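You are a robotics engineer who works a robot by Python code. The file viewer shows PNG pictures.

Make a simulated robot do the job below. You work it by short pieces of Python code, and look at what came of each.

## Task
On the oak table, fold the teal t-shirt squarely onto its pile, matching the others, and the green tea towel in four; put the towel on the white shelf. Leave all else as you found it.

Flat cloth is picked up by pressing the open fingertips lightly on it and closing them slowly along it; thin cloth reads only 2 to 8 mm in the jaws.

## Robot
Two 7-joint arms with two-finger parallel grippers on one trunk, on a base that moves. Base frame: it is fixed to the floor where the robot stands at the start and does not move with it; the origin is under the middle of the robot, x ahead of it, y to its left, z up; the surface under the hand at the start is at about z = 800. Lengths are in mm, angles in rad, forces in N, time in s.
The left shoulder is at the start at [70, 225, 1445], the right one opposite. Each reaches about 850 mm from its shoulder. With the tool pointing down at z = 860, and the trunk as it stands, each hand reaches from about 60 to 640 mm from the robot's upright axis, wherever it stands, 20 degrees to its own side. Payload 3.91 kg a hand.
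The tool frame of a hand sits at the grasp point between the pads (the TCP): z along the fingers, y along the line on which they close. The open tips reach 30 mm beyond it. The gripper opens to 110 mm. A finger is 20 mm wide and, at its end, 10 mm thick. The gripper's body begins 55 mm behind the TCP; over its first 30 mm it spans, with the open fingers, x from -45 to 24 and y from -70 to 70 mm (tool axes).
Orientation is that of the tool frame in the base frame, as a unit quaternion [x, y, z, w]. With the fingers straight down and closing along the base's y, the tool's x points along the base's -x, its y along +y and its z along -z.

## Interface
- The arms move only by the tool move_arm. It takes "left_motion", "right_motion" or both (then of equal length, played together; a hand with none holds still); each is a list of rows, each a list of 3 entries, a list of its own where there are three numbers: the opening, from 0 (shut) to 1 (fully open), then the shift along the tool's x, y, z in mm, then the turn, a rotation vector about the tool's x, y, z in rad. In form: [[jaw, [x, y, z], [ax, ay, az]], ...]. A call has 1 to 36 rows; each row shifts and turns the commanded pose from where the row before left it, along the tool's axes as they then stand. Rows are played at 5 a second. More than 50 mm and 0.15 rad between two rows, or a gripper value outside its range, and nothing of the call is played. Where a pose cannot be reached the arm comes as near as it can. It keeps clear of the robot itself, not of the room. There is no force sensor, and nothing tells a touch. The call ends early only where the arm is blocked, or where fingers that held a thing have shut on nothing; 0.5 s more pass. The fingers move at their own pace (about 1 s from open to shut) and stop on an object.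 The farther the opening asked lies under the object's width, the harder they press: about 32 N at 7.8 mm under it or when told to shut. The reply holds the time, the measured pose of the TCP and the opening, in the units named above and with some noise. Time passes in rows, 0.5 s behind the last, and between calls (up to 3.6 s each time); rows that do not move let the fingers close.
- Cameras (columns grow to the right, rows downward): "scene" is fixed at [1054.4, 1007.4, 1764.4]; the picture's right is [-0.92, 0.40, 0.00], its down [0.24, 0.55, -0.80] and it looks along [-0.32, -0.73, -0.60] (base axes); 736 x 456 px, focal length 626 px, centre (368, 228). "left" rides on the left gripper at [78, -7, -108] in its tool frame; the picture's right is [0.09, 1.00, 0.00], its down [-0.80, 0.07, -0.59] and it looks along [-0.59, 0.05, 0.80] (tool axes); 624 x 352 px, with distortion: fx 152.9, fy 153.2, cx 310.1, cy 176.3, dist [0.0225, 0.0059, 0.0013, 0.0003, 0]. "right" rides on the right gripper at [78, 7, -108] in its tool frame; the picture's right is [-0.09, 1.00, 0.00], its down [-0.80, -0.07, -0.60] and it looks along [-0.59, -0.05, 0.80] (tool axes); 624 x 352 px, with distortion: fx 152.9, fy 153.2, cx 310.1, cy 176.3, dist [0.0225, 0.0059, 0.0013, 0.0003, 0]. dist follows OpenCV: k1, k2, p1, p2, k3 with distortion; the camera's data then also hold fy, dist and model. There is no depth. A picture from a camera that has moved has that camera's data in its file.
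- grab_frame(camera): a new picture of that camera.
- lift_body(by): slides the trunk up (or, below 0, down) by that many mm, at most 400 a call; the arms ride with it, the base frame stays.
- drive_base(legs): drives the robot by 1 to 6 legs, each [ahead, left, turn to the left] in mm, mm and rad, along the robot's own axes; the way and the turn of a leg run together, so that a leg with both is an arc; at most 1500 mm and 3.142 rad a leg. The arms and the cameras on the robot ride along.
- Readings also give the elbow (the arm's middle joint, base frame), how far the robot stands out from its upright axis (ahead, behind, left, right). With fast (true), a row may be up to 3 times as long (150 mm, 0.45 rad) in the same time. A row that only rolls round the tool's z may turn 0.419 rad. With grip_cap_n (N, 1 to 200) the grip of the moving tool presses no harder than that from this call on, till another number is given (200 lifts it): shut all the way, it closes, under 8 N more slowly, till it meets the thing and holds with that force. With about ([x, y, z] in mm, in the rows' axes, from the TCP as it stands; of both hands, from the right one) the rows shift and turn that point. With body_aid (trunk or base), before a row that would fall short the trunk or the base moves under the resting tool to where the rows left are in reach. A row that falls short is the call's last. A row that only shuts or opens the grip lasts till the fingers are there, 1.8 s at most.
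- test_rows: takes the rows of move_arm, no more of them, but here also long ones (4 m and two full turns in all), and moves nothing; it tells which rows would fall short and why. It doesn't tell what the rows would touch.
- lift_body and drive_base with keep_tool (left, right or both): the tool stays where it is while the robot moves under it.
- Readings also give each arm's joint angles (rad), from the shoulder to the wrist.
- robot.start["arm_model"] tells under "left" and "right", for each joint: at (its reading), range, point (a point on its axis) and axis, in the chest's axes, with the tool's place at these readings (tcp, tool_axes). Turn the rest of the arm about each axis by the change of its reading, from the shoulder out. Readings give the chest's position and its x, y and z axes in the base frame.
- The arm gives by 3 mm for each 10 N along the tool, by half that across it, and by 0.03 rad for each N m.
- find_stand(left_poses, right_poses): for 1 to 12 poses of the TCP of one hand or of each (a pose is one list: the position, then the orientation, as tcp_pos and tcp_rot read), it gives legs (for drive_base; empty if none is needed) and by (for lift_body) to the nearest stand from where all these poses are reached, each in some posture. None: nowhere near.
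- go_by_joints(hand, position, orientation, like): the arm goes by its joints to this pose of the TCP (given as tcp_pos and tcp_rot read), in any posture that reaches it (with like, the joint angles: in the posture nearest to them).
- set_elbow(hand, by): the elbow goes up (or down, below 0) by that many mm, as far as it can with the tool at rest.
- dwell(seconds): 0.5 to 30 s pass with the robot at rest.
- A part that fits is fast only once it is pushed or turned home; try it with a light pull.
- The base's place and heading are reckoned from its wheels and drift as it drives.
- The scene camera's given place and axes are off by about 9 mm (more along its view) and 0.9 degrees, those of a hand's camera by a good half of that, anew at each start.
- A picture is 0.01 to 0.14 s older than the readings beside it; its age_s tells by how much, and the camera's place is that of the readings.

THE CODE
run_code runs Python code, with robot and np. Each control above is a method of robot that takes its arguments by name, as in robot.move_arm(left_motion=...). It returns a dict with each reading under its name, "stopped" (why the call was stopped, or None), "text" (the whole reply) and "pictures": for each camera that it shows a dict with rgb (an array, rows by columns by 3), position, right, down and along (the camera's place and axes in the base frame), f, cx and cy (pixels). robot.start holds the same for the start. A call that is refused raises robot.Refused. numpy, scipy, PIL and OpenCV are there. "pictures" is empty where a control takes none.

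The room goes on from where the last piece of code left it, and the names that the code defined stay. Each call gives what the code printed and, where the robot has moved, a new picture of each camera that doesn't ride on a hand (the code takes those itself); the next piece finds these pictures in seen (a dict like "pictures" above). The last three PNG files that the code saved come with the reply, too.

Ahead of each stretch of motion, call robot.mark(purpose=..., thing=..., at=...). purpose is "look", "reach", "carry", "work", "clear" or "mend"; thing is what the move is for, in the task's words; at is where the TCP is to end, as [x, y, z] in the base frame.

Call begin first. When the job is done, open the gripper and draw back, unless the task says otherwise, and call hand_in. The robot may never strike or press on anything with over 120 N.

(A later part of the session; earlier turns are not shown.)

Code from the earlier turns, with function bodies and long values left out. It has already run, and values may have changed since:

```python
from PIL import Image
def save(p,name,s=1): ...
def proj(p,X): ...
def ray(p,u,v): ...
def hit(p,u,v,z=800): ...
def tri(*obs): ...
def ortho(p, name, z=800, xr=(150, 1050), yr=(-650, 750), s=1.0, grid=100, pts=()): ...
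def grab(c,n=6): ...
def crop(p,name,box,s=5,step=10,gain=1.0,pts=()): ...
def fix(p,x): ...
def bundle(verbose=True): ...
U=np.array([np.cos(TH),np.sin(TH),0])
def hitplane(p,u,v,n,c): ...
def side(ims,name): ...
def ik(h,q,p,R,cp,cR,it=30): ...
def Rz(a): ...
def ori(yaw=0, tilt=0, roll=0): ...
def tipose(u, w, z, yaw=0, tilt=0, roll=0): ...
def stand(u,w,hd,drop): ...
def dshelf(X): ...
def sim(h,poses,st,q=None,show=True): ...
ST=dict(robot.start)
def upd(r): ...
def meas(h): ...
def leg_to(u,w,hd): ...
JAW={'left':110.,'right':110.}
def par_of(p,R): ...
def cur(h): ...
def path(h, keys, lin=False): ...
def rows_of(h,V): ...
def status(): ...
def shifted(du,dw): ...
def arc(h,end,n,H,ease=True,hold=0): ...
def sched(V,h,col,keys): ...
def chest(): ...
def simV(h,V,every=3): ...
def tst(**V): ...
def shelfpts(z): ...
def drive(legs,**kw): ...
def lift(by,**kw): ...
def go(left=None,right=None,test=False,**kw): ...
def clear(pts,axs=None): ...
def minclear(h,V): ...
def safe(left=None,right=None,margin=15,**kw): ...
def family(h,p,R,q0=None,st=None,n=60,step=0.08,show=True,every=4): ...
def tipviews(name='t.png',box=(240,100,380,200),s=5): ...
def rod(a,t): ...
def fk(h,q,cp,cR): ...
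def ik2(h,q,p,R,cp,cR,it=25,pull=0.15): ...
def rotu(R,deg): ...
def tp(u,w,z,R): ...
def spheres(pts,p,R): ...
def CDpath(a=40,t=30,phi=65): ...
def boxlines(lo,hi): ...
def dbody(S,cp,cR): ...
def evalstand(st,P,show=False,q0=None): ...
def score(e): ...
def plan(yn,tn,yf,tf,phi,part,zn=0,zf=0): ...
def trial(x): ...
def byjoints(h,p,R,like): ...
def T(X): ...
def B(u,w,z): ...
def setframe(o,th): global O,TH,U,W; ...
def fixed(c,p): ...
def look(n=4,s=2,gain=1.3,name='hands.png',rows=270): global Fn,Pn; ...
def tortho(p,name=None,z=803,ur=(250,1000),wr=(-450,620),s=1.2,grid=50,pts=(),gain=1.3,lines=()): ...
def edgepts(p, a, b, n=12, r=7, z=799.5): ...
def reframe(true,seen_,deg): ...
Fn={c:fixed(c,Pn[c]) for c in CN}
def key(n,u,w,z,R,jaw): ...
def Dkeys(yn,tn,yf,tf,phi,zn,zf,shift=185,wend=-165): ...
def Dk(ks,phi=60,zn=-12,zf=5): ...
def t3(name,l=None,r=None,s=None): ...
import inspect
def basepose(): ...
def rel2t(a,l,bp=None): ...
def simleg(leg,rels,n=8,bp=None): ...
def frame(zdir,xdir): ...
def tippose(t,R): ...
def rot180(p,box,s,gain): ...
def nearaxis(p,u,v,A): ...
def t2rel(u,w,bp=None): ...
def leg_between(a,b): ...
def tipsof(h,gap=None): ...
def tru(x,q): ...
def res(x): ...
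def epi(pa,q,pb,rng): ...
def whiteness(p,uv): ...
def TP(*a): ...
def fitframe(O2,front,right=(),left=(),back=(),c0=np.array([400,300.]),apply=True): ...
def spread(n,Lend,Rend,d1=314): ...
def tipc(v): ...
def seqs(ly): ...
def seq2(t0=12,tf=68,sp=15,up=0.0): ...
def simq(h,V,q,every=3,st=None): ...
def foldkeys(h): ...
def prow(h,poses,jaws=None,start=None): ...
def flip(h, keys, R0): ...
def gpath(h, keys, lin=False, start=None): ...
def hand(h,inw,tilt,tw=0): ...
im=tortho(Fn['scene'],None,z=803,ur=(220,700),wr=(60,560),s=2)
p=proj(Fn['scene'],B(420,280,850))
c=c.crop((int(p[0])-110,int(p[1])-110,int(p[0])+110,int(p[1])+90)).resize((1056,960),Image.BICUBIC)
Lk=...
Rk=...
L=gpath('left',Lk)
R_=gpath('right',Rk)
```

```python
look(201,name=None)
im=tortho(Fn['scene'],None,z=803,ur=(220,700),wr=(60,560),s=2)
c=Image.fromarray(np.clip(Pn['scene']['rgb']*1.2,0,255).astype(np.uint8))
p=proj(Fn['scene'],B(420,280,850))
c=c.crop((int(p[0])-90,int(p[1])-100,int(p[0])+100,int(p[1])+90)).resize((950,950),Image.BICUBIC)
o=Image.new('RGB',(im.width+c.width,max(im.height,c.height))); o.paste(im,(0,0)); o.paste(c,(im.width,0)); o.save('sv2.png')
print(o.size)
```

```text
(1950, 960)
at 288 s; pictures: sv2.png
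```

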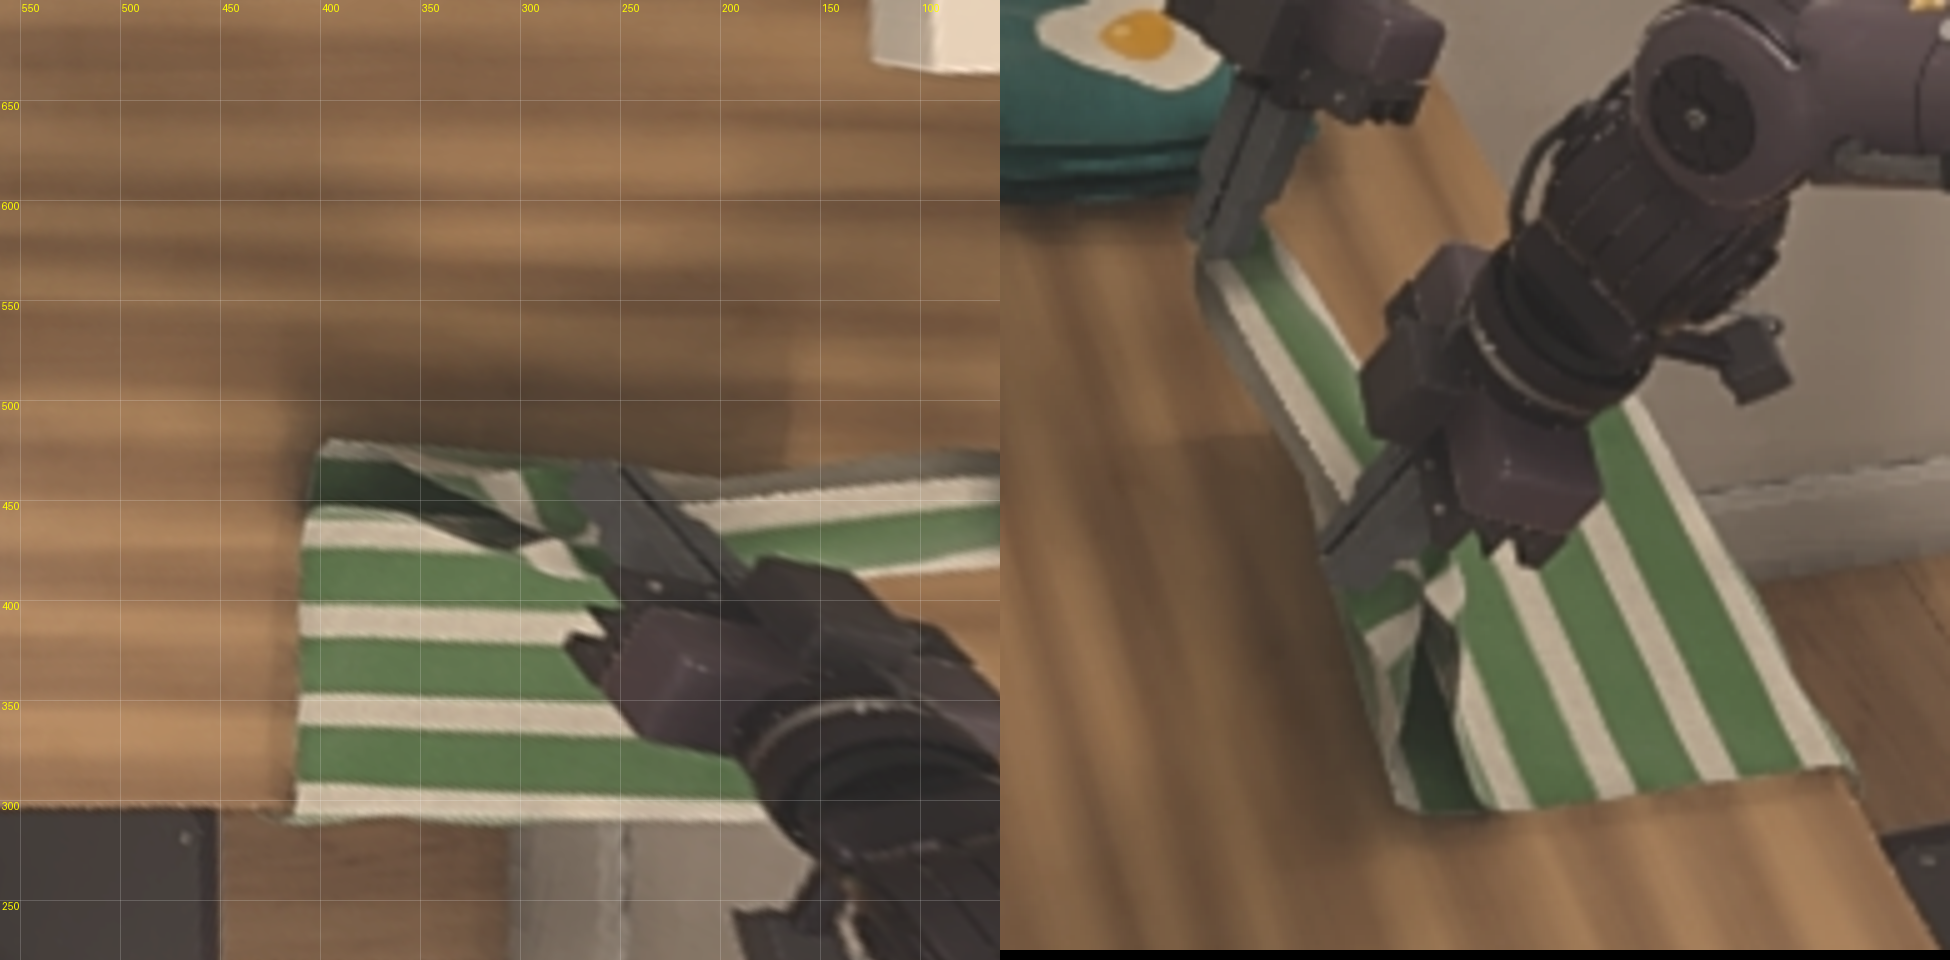

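```python
robot.mark(purpose='work',thing='green tea towel',at=[float(x) for x in tipose(*L[-1][:6])[0]])
r=safe(L[:10],R_[:10])
status()
look(6)
def sview(name='sv2.png',ur=(220,560),wr=(100,480),s=2.4,ctr=(380,280,830)):
    im=tortho(Fn['scene'],None,z=803,ur=ur,wr=wr,s=s)
    c=Image.fromarray(np.clip(Pn['scene']['rgb']*1.2,0,255).astype(np.uint8))
    p=proj(Fn['scene'],B(*ctr))
    c=c.crop((int(p[0])-85,int(p[1])-85,int(p[0])+85,int(p[1])+85)).resize((850,850),Image.BICUBIC)
    side([im,c],name)
sview()
```

```text
every row is in reach {'left': array([245., 785.]), 'right': array([246., 167.])}
left 10 rows, max step 27.7 mm 0.093 rad
right 10 rows, max step 27.6 mm 0.093 rad
left cmd [320.  383.  854.4  11.7  56.9  36.7   0. ] meas [317.5 379.7 852.1  11.5  56.2  36.7] open 2.6 q [ 0.86  1.05 -2.16  2.14  0.86 -0.43  1.18] elb [  99.  756. 1150.]
right cmd [317.8 184.  857.6  30.   64.   -0.    0. ] meas [315.9 186.9 856.9  30.1  63.5  -0.4] open 2.4 q [ 0.84  1.04 -2.15  2.16  0.9  -0.46  0.77] elb [ 109. -196. 1146.]
left cmd [320.  383.  854.4  11.7  56.9  36.7   0. ] meas [317.5 379.7 852.1  11.5  56.2  36.7] open 2.6 q [ 0.86  1.05 -2.16  2.14  0.86 -0.43  1.18] elb [  99.  756. 1150.]
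right cmd [317.8 184.  857.6  30.   64.   -0.    0. ] meas [315.9 186.9 856.9  30.1  63.5  -0.4] open 2.4 q [ 0.84  1.04 -2.15  2.16  0.9  -0.46  0.77] elb [ 109. -196. 1146.]
at 291 s; pictures: scene, hands.png, sv2.png
```

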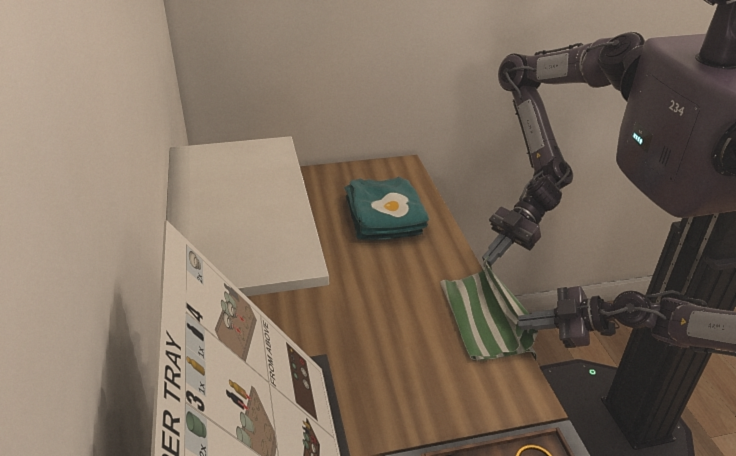

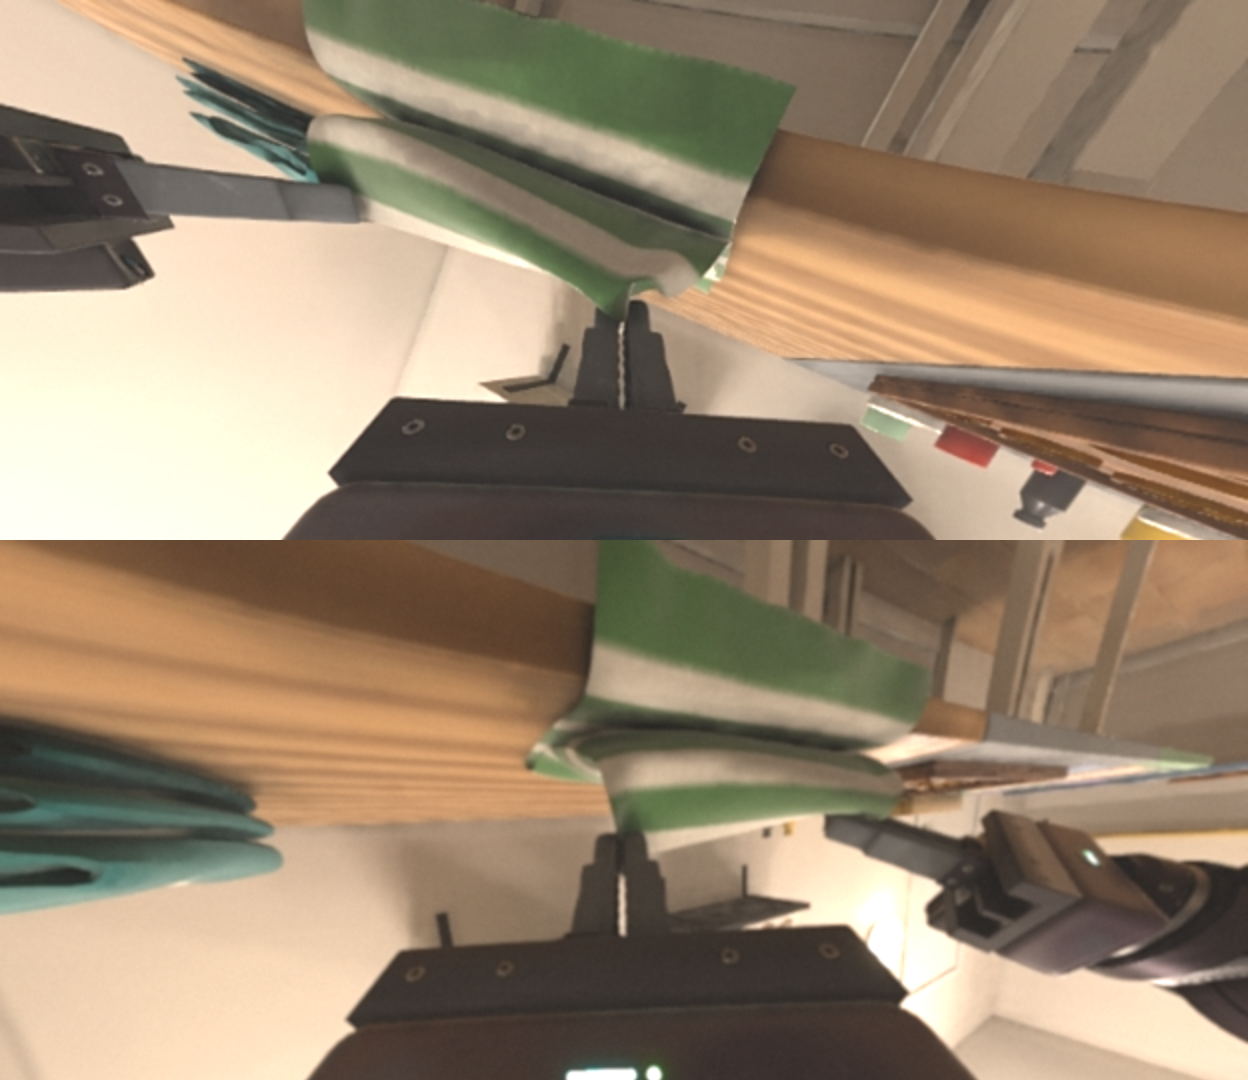

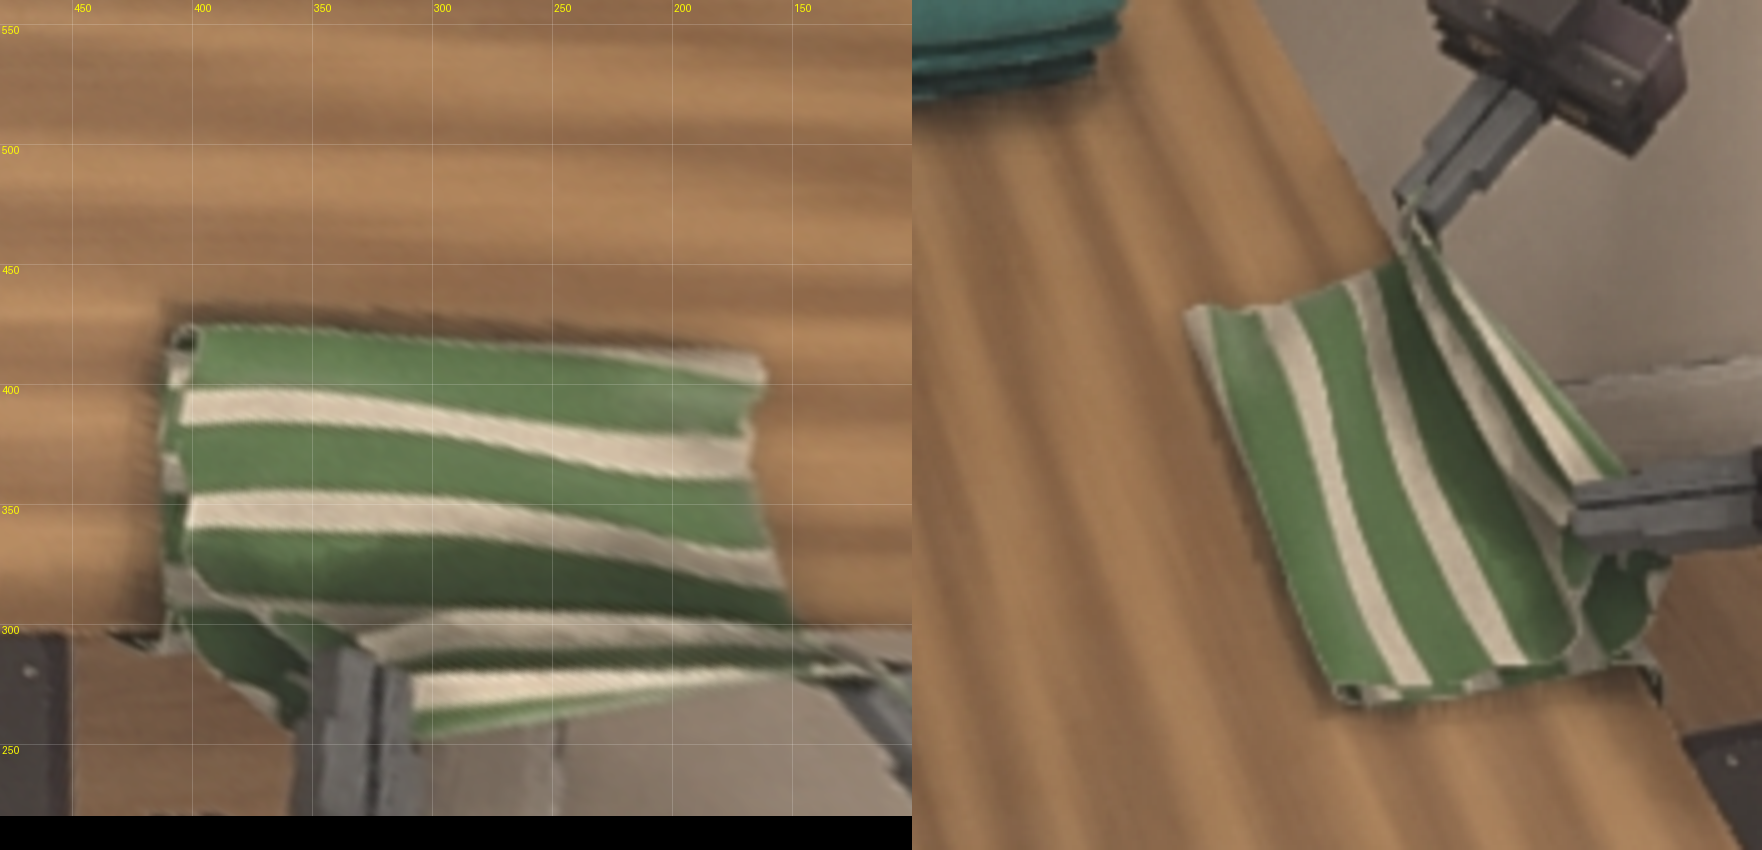

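```python
Lk=[(3,(387,382,916),hand('left',30,50,-24),0),(6,(457,381,932),hand('left',30,38,-24),0),(9,(500,380,918),hand('left',30,32,-24),0),(12,(455,381,924),hand('left',30,38,-24),0),(15,(402,383,908),hand('left',30,48,-24),0)]
Rk=[(3,(385,184,922),hand('right',30,50),0),(6,(455,184,938),hand('right',30,38),0),(9,(498,184,920),hand('right',30,32),0),(12,(452,184,926),hand('right',30,38),0),(15,(398,184,906),hand('right',30,48),0)]
L=gpath('left',Lk); R_=gpath('right',Rk)
simq('left',L,ST['left_joint angles']); simq('right',R_,ST['right_joint angles'])
robot.mark(purpose='mend',thing='green tea towel',at=[float(x) for x in tipose(*L[-1][:6])[0]])
r=safe(L,R_)
look(6)
sview()
```

```text
3 q [ 1.24  1.13 -1.92  2.23 -0.07 -0.66  1.85] err 0 m 0.29 elb [ 117.  767. 1213.] j5 [ 221.  530. 1091.] [400. 812.]
6 q [ 1.43  0.91 -1.75  1.97 -0.69 -0.47  2.29] err 0 m 0.54 elb [ 180.  729. 1234.] j5 [ 327.  493. 1164.] [303. 799.]
9 q [ 1.45  0.75 -1.73  1.73 -0.81 -0.33  2.3 ] err 0 m 0.66 elb [ 214.  694. 1235.] j5 [ 384.  474. 1169.] [249. 791.]
12 q [ 1.41  0.91 -1.76  1.97 -0.67 -0.48  2.27] err 0 m 0.54 elb [ 180.  729. 1230.] j5 [ 325.  494. 1156.] [306. 799.]
15 q [ 1.26  1.09 -1.89  2.17 -0.17 -0.63  1.93] err 0 m 0.35 elb [ 129.  761. 1212.] j5 [ 242.  526. 1094.] [383. 811.]
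3 q [ 1.23  1.13 -1.91  2.25 -0.08 -0.7   1.45] err 0 m 0.26 elb [ 128. -210. 1211.] j5 [ 222.   34. 1096.] [401. 157.]
6 q [ 1.42  0.91 -1.72  2.   -0.73 -0.49  1.91] err 0 m 0.51 elb [ 189. -171. 1232.] j5 [ 327.   71. 1171.] [304. 196.]
9 q [ 1.44  0.76 -1.71  1.75 -0.83 -0.36  1.91] err 0 m 0.63 elb [ 221. -138. 1232.] j5 [ 384.   89. 1171.] [251. 229.]
12 q [ 1.39  0.91 -1.74  1.99 -0.69 -0.51  1.88] err 0 m 0.52 elb [ 188. -171. 1227.] j5 [ 325.   70. 1158.] [309. 196.]
15 q [ 1.23  1.08 -1.88  2.18 -0.15 -0.68  1.51] err 0 m 0.33 elb [ 140. -202. 1207.] j5 [ 241.   39. 1090.] [387. 165.]
every row is in reach {'left': array([249., 791.]), 'right': array([251., 154.])}
left 15 rows, max step 33.8 mm 0.083 rad
right 15 rows, max step 34.6 mm 0.081 rad
left cmd [402.  383.  901.2   3.6  42.8  24.3   0. ] meas [400.6 380.5 900.3   3.8  42.6  24.6] open 2.8 q [ 1.24  1.09 -1.88  2.18 -0.16 -0.64  1.92] elb [ 128.  762. 1209.]
right cmd [398.  184.  898.6  30.   48.    0.    0. ] meas [396.  186.7 899.2  29.8  47.6  -0.7] open 2.4 q [ 1.23  1.09 -1.88  2.2  -0.16 -0.68  1.51] elb [ 138. -203. 1207.]
at 294 s; pictures: scene, hands.png, sv2.png
```

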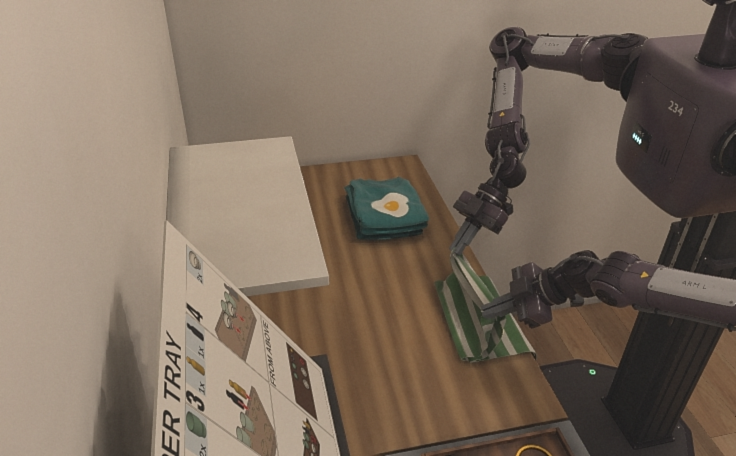

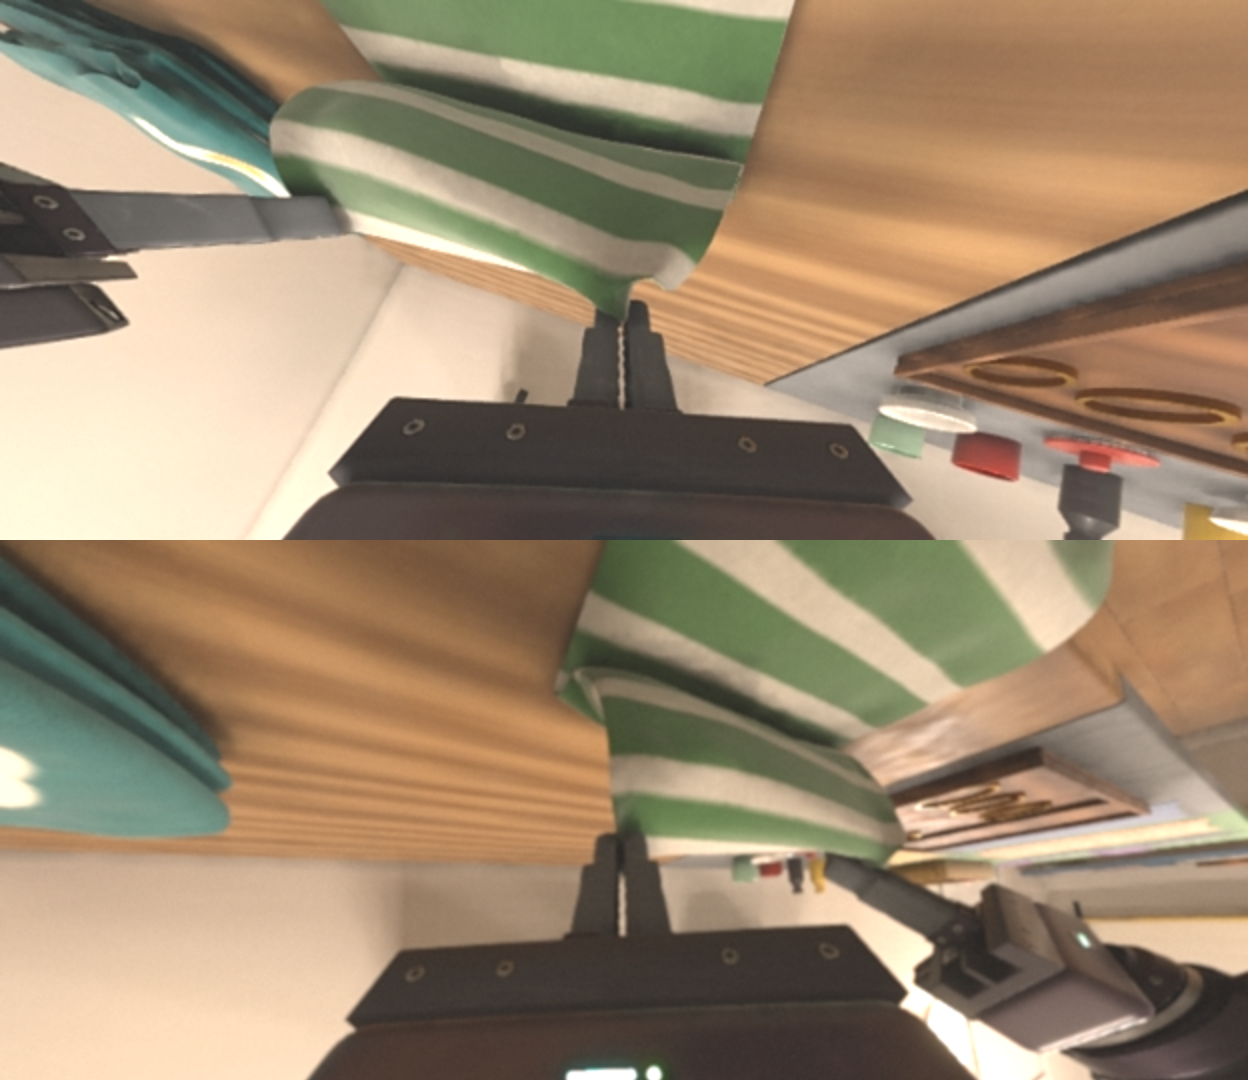

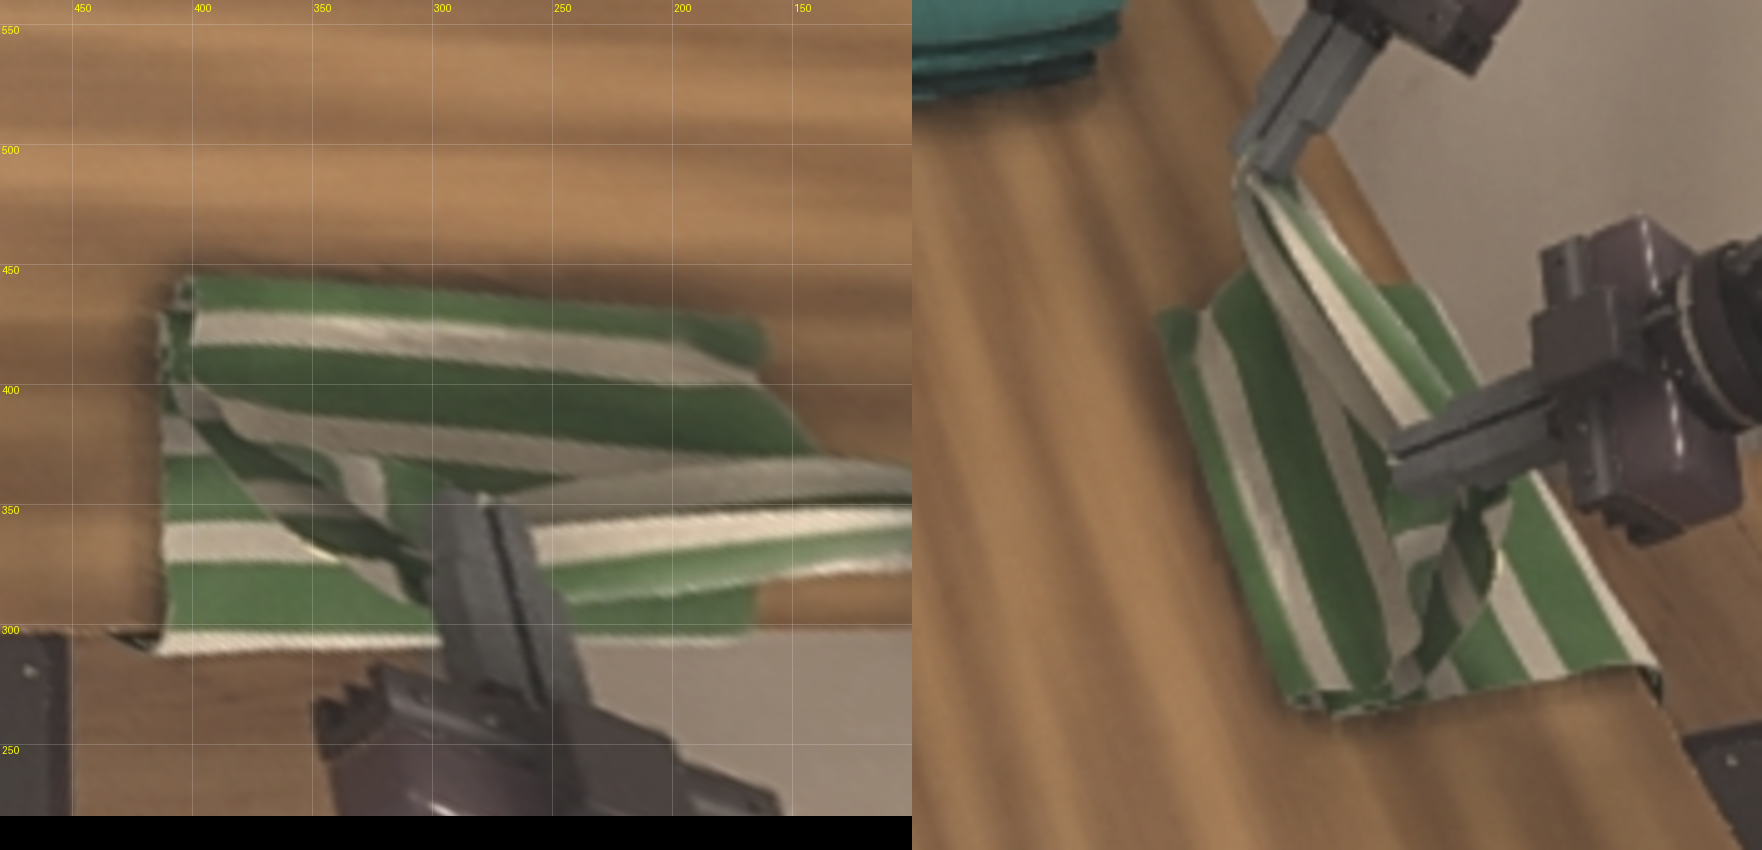

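```python
ims=[tortho(Fn[c],None,z=802.5,ur=(240,460),wr=(130,450),s=2.0,grid=20,gain=g) for c,g in (('left',1.3),('right',1.6),('scene',1.3))]
side(ims,'o3.png')
```

```text
at 294 s; pictures: o3.png
```

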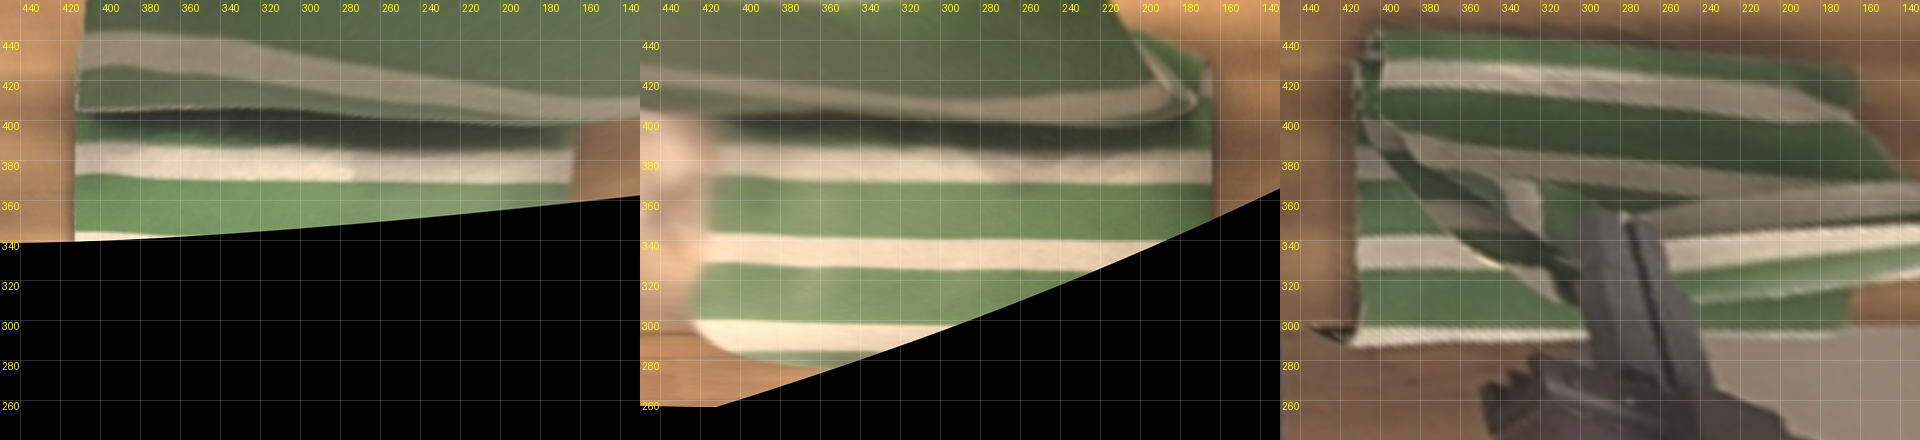

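```python
Lk=[(2,(366,384,896),hand('left',30,55,-24),0),(5,(324,385,859),hand('left',30,64,-22),0),(8,(292,386,828),hand('left',30,72,-20),0)]
Rk=[(2,(362,183,886),hand('right',30,55),0),(5,(322,183,851),hand('right',30,64),0),(8,(291,183,821),hand('right',30,72),0)]
L=gpath('left',Lk); R_=gpath('right',Rk)
simq('left',L,ST['left_joint angles']); simq('right',R_,ST['right_joint angles'])
robot.mark(purpose='work',thing='green tea towel',at=[float(x) for x in tipose(*L[-1][:6])[0]])
r=safe(L,R_)
look(6)
sview()
```

```text
3 q [ 1.02  1.13 -2.07  2.21  0.52 -0.56  1.41] err 0 m 0.31 elb [ 100.  767. 1182.] j5 [ 149.  539. 1017.] [459. 821.]
6 q [ 0.79  1.02 -2.16  2.06  0.95 -0.34  1.15] err 0 m 0.41 elb [  96.  751. 1137.] j5 [ 84. 538. 947.] [524. 828.]
8 q [ 0.65  0.94 -2.16  1.93  1.11 -0.21  1.1 ] err 0 m 0.35 elb [  89.  737. 1108.] j5 [ 53. 537. 908.] [560. 831.]
3 q [ 0.98  1.08 -2.09  2.19  0.6  -0.59  0.96] err 0 m 0.33 elb [ 118. -203. 1170.] j5 [ 146.   27. 1004.] [465. 164.]
6 q [ 0.76  0.97 -2.16  2.04  1.   -0.37  0.76] err 0 m 0.40 elb [ 111. -185. 1124.] j5 [ 83.  30. 937.] [528. 182.]
8 q [ 0.62  0.89 -2.16  1.9   1.16 -0.24  0.73] err 0 m 0.31 elb [ 101. -170. 1095.] j5 [ 52.  31. 899.] [564. 197.]
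every row is in reach {'left': array([410., 815.]), 'right': array([416., 160.])}
left 8 rows, max step 21.0 mm 0.061 rad
right 8 rows, max step 23.0 mm 0.061 rad
left cmd [292.  386.  819.1  19.7  63.3  46.5   0. ] meas [291.3 382.  817.4  19.4  62.8  46.4] open 2.2 q [ 0.63  0.94 -2.13  1.94  1.1  -0.21  1.09] elb [  85.  737. 1106.]
right cmd [291.  183.  811.5  30.   72.    0.    0. ] meas [289.4 186.5 811.2  29.3  71.7  -1.2] open 2.4 q [ 0.6   0.9  -2.14  1.91  1.14 -0.23  0.73] elb [  97. -171. 1096.]
at 306 s; pictures: scene, hands.png, sv2.png
```

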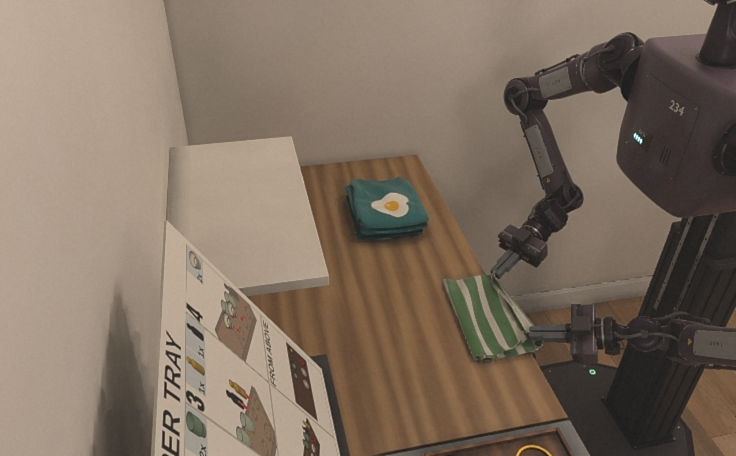

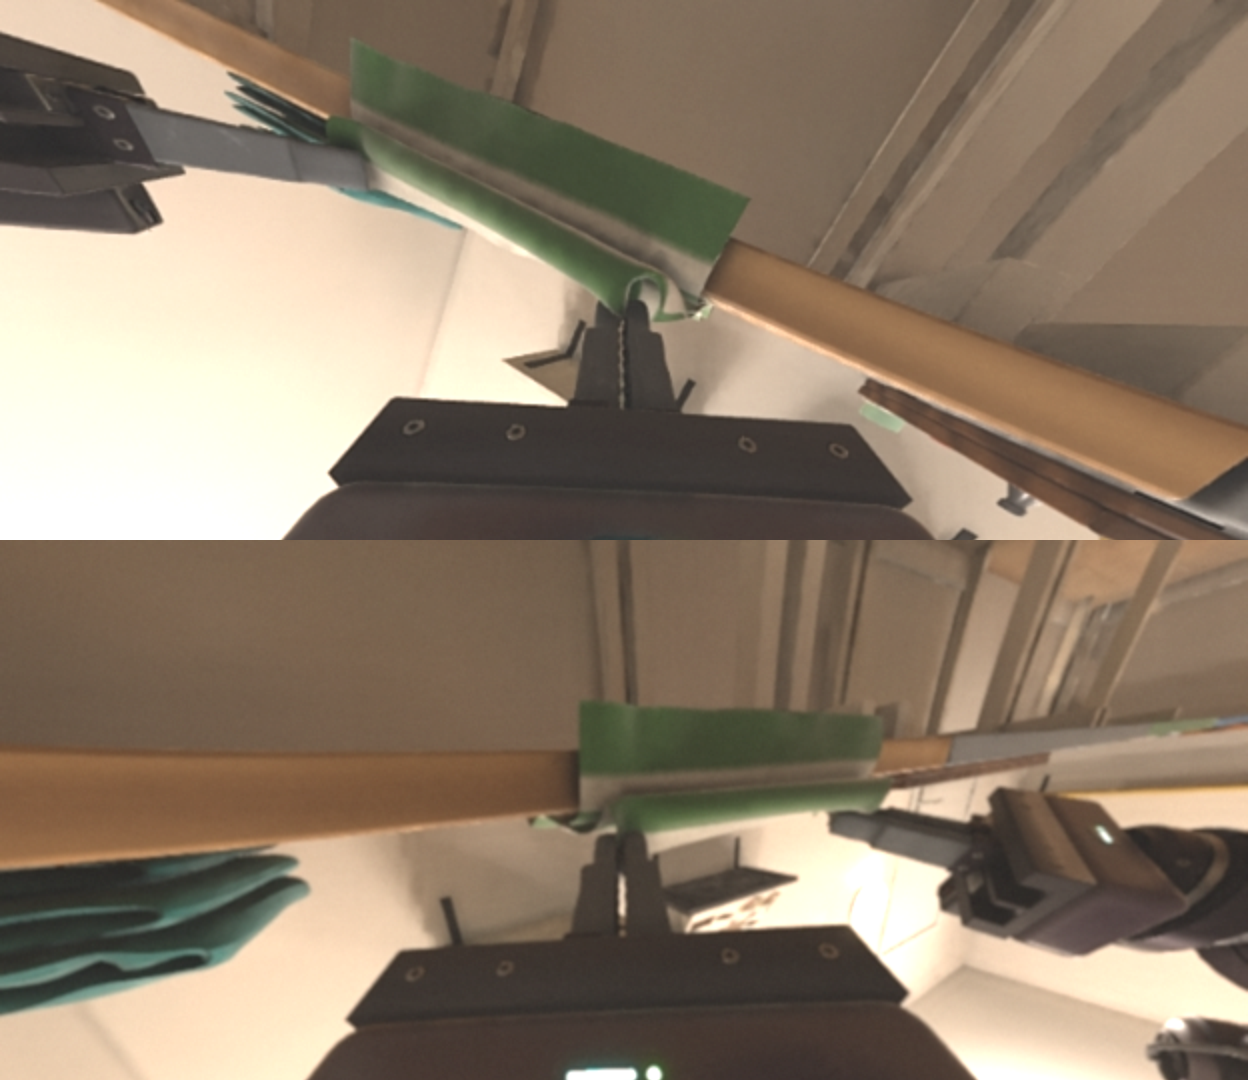

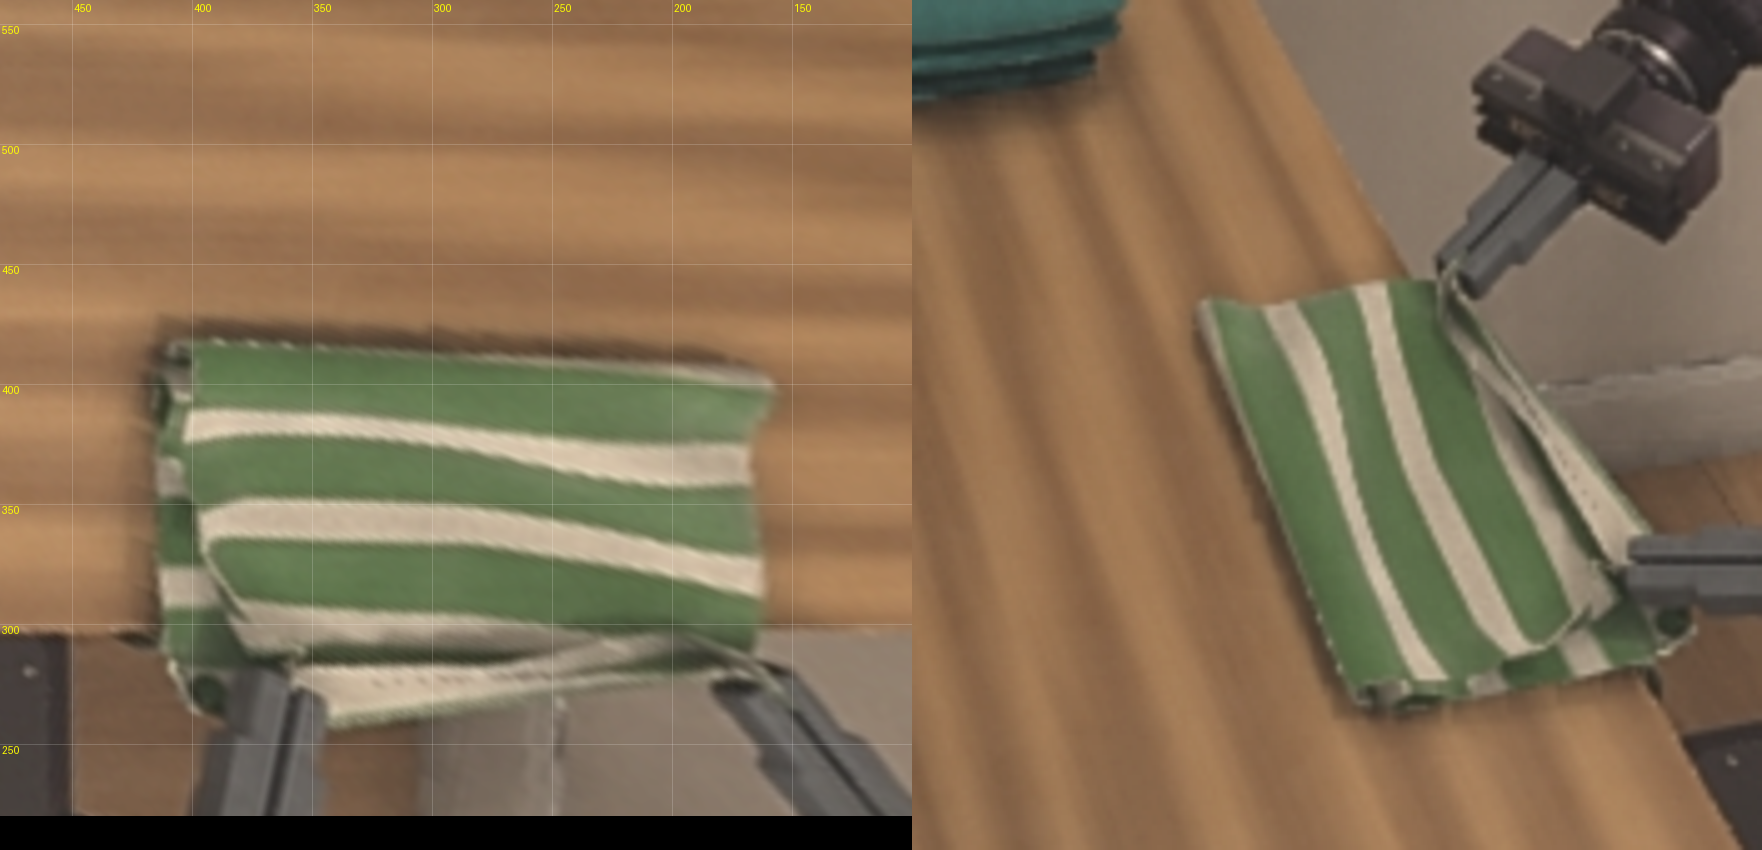

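```python
t3('flap right corner',l=(175.7,19),r=(289.8,81.2))
t3('flap left corner',l=(374.7,99.7),r=(441.3,87.8))
t3('white near edge right',l=(175.7,50.5),r=(289.8,118))
t3('white near edge left',l=(356,131),r=(438,112))
crop(Pn['left'],'cl.png',(150,10,400,180),s=5,gain=1.4)
crop(Pn['right'],'cr.png',(240,60,470,170),s=6,gain=1.7)
p=proj(Fn['scene'],B(360,290,810))
crop(Pn['scene'],'cs.png',(int(p[0])-60,int(p[1])-55,int(p[0])+65,int(p[1])+55),s=9,gain=1.3)
```

```text
flap right corner [282.9 169.8 756.8] [[0.0, 0.4], [0.0, -0.5]]
flap left corner [285.2 414.1 758.7] [[0.6, -1.2], [-0.4, 0.7]]
white near edge right [287.5 167.7 785.3] [[0.0, -0.8], [0.1, 1.0]]
white near edge left [282.4 412.6 789.3] [[-1.1, 2.0], [0.4, -1.3]]
at 306 s; pictures: cl.png, cr.png, cs.png
```

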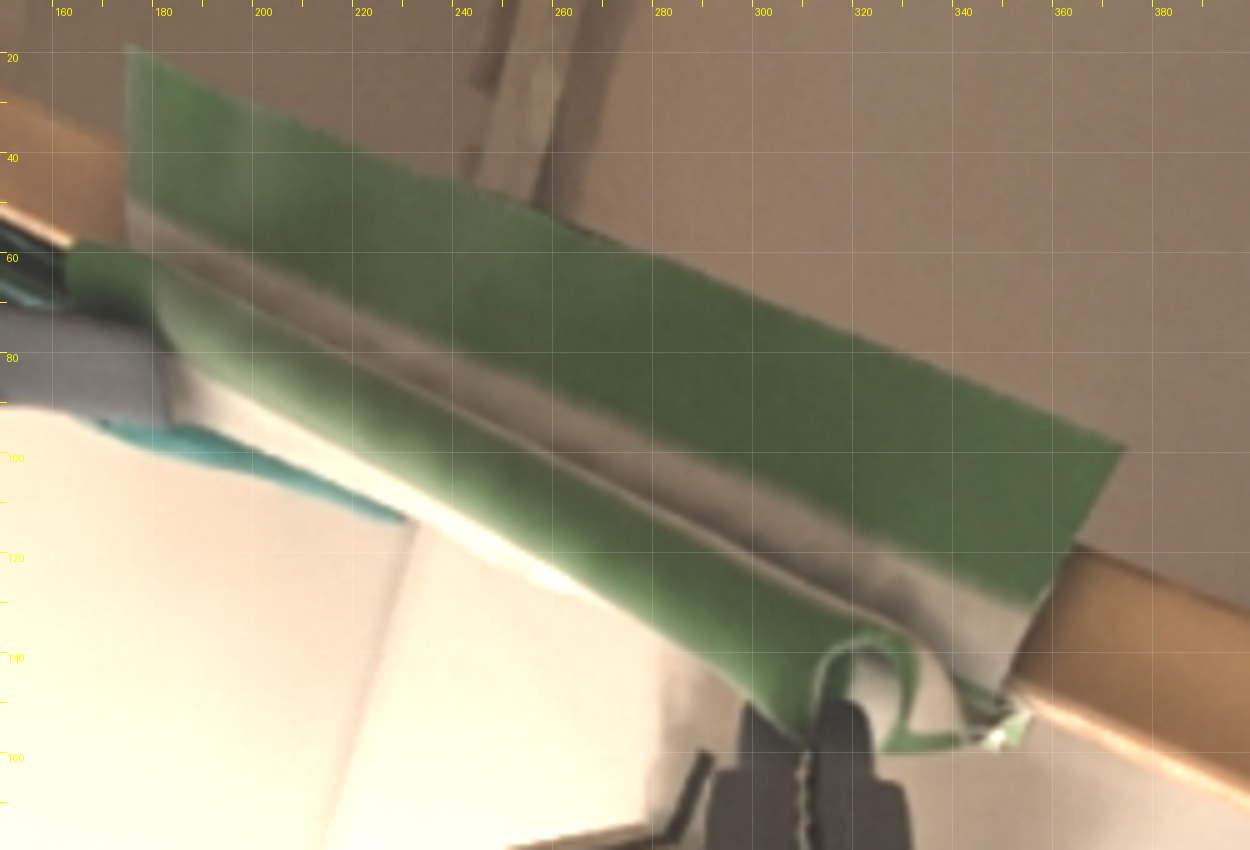

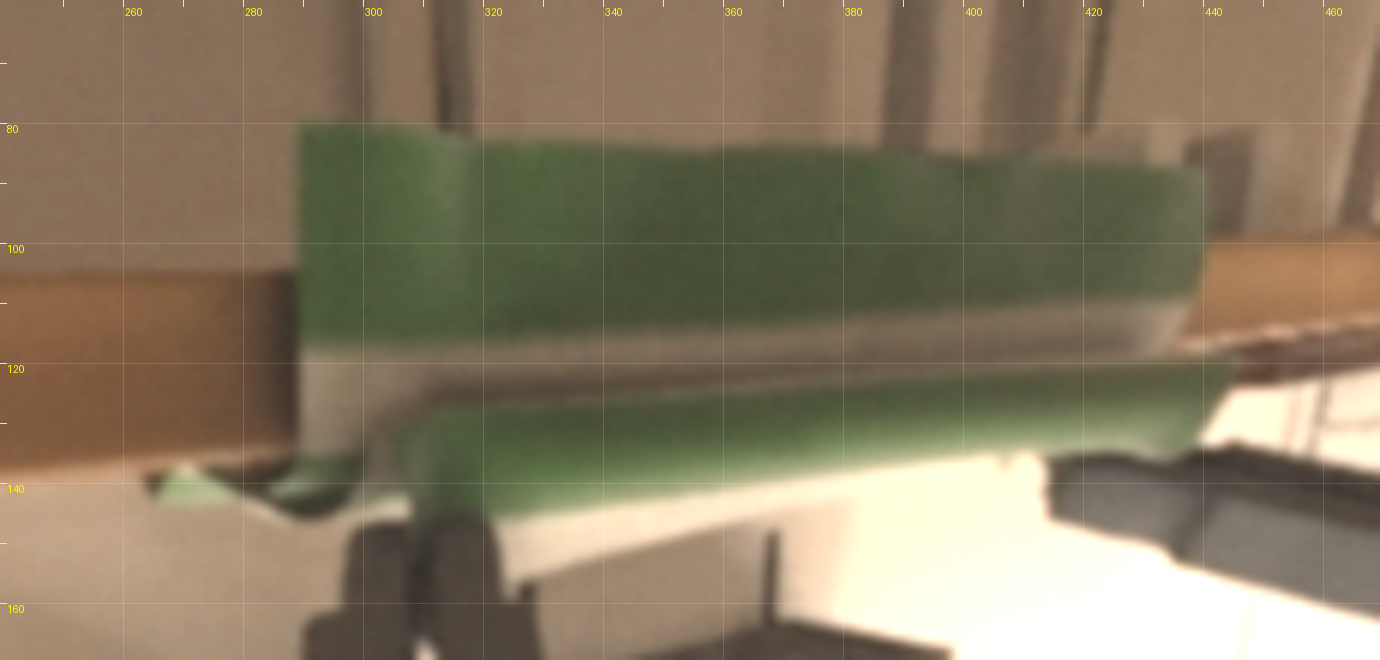

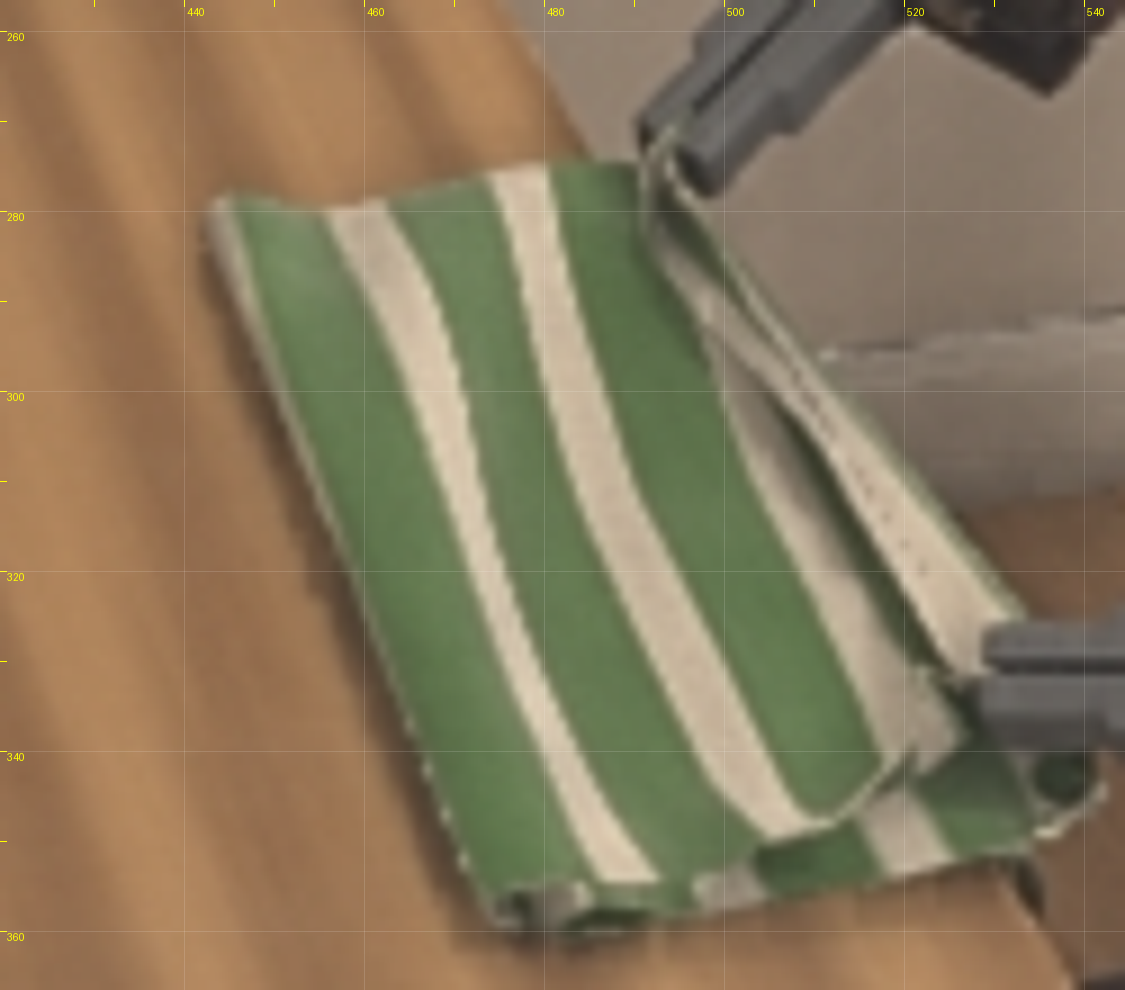

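```python
old={c:Pn[c]['rgb'].copy() for c in Pn}
g=robot.grab_frame(camera='right')
print(g['text'][:300]); 
a=g['pictures']['right']['rgb']
side([Image.fromarray(np.clip(x*1.7,0,255).astype(np.uint8)).crop((250,60,460,170)).resize((840,440),Image.BICUBIC) for x in (old['right'].astype(float),a.astype(float))],'cmp.png')
for col in (296,340,400):
    for x in (old['right'],a):
        print(col,(x[74:92,col-2:col+3,0].astype(float).mean(1)).round().astype(int))
t3('table underside edge',l=(400,133),r=None,s=None) if False else None
for c,q in (('right',(200,103.8)),('right',(280,105)),('left',(380,124))):
    d=ray(Fn[c],*q); P0=Fn[c]['position']; 
    for uu in (293,296):
        k=(uu-T(P0)[0])/(d@U); print(c,q,uu,T(P0+k*d).round(1))
for c,q in (('right',(200,141)),('right',(270,136)),('left',(380,160))):
    d=ray(Fn[c],*q); P0=Fn[c]['position']; 
    for uu in (293,296):
        k=(uu-T(P0)[0])/(d@U); print('top',c,q,uu,T(P0+k*d).round(1))
```

```text
taken
296 [69 69 69 70 69 65 58 52 48 46 45 45 45 45 45 45 46 46]
296 [71 71 71 72 71 67 60 54 50 49 47 47 47 47 46 46 47 47]
340 [86 86 86 86 86 86 85 85 81 72 61 54 51 49 49 49 49 48]
340 [89 88 89 89 87 89 89 89 85 75 63 55 53 52 51 50 50 49]
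400 [91 92 92 91 91 90 89 89 89 87 84 73 60 51 48 48 49 49]
400 [96 95 95 94 93 92 93 93 91 90 88 76 61 53 49 50 51 51]
right (200, 103.8) 293 [293.  103.7 771.7]
right (200, 103.8) 296 [296.  103.6 771.3]
right (280, 105) 293 [293.  162.2 773.1]
right (280, 105) 296 [296.  163.3 772.7]
left (380, 124) 293 [293.  427.1 773.4]
left (380, 124) 296 [296.  427.  772.8]
top right (200, 141) 293 [293.   97.  796.6]
top right (200, 141) 296 [296.   96.7 796.7]
top right (270, 136) 293 [293.  148.9 798.2]
top right (270, 136) 296 [296.  149.7 798.4]
top left (380, 160) 293 [293.  442.2 800.7]
top left (380, 160) 296 [296.  442.4 800.6]
at 310 s; pictures: cmp.png
```

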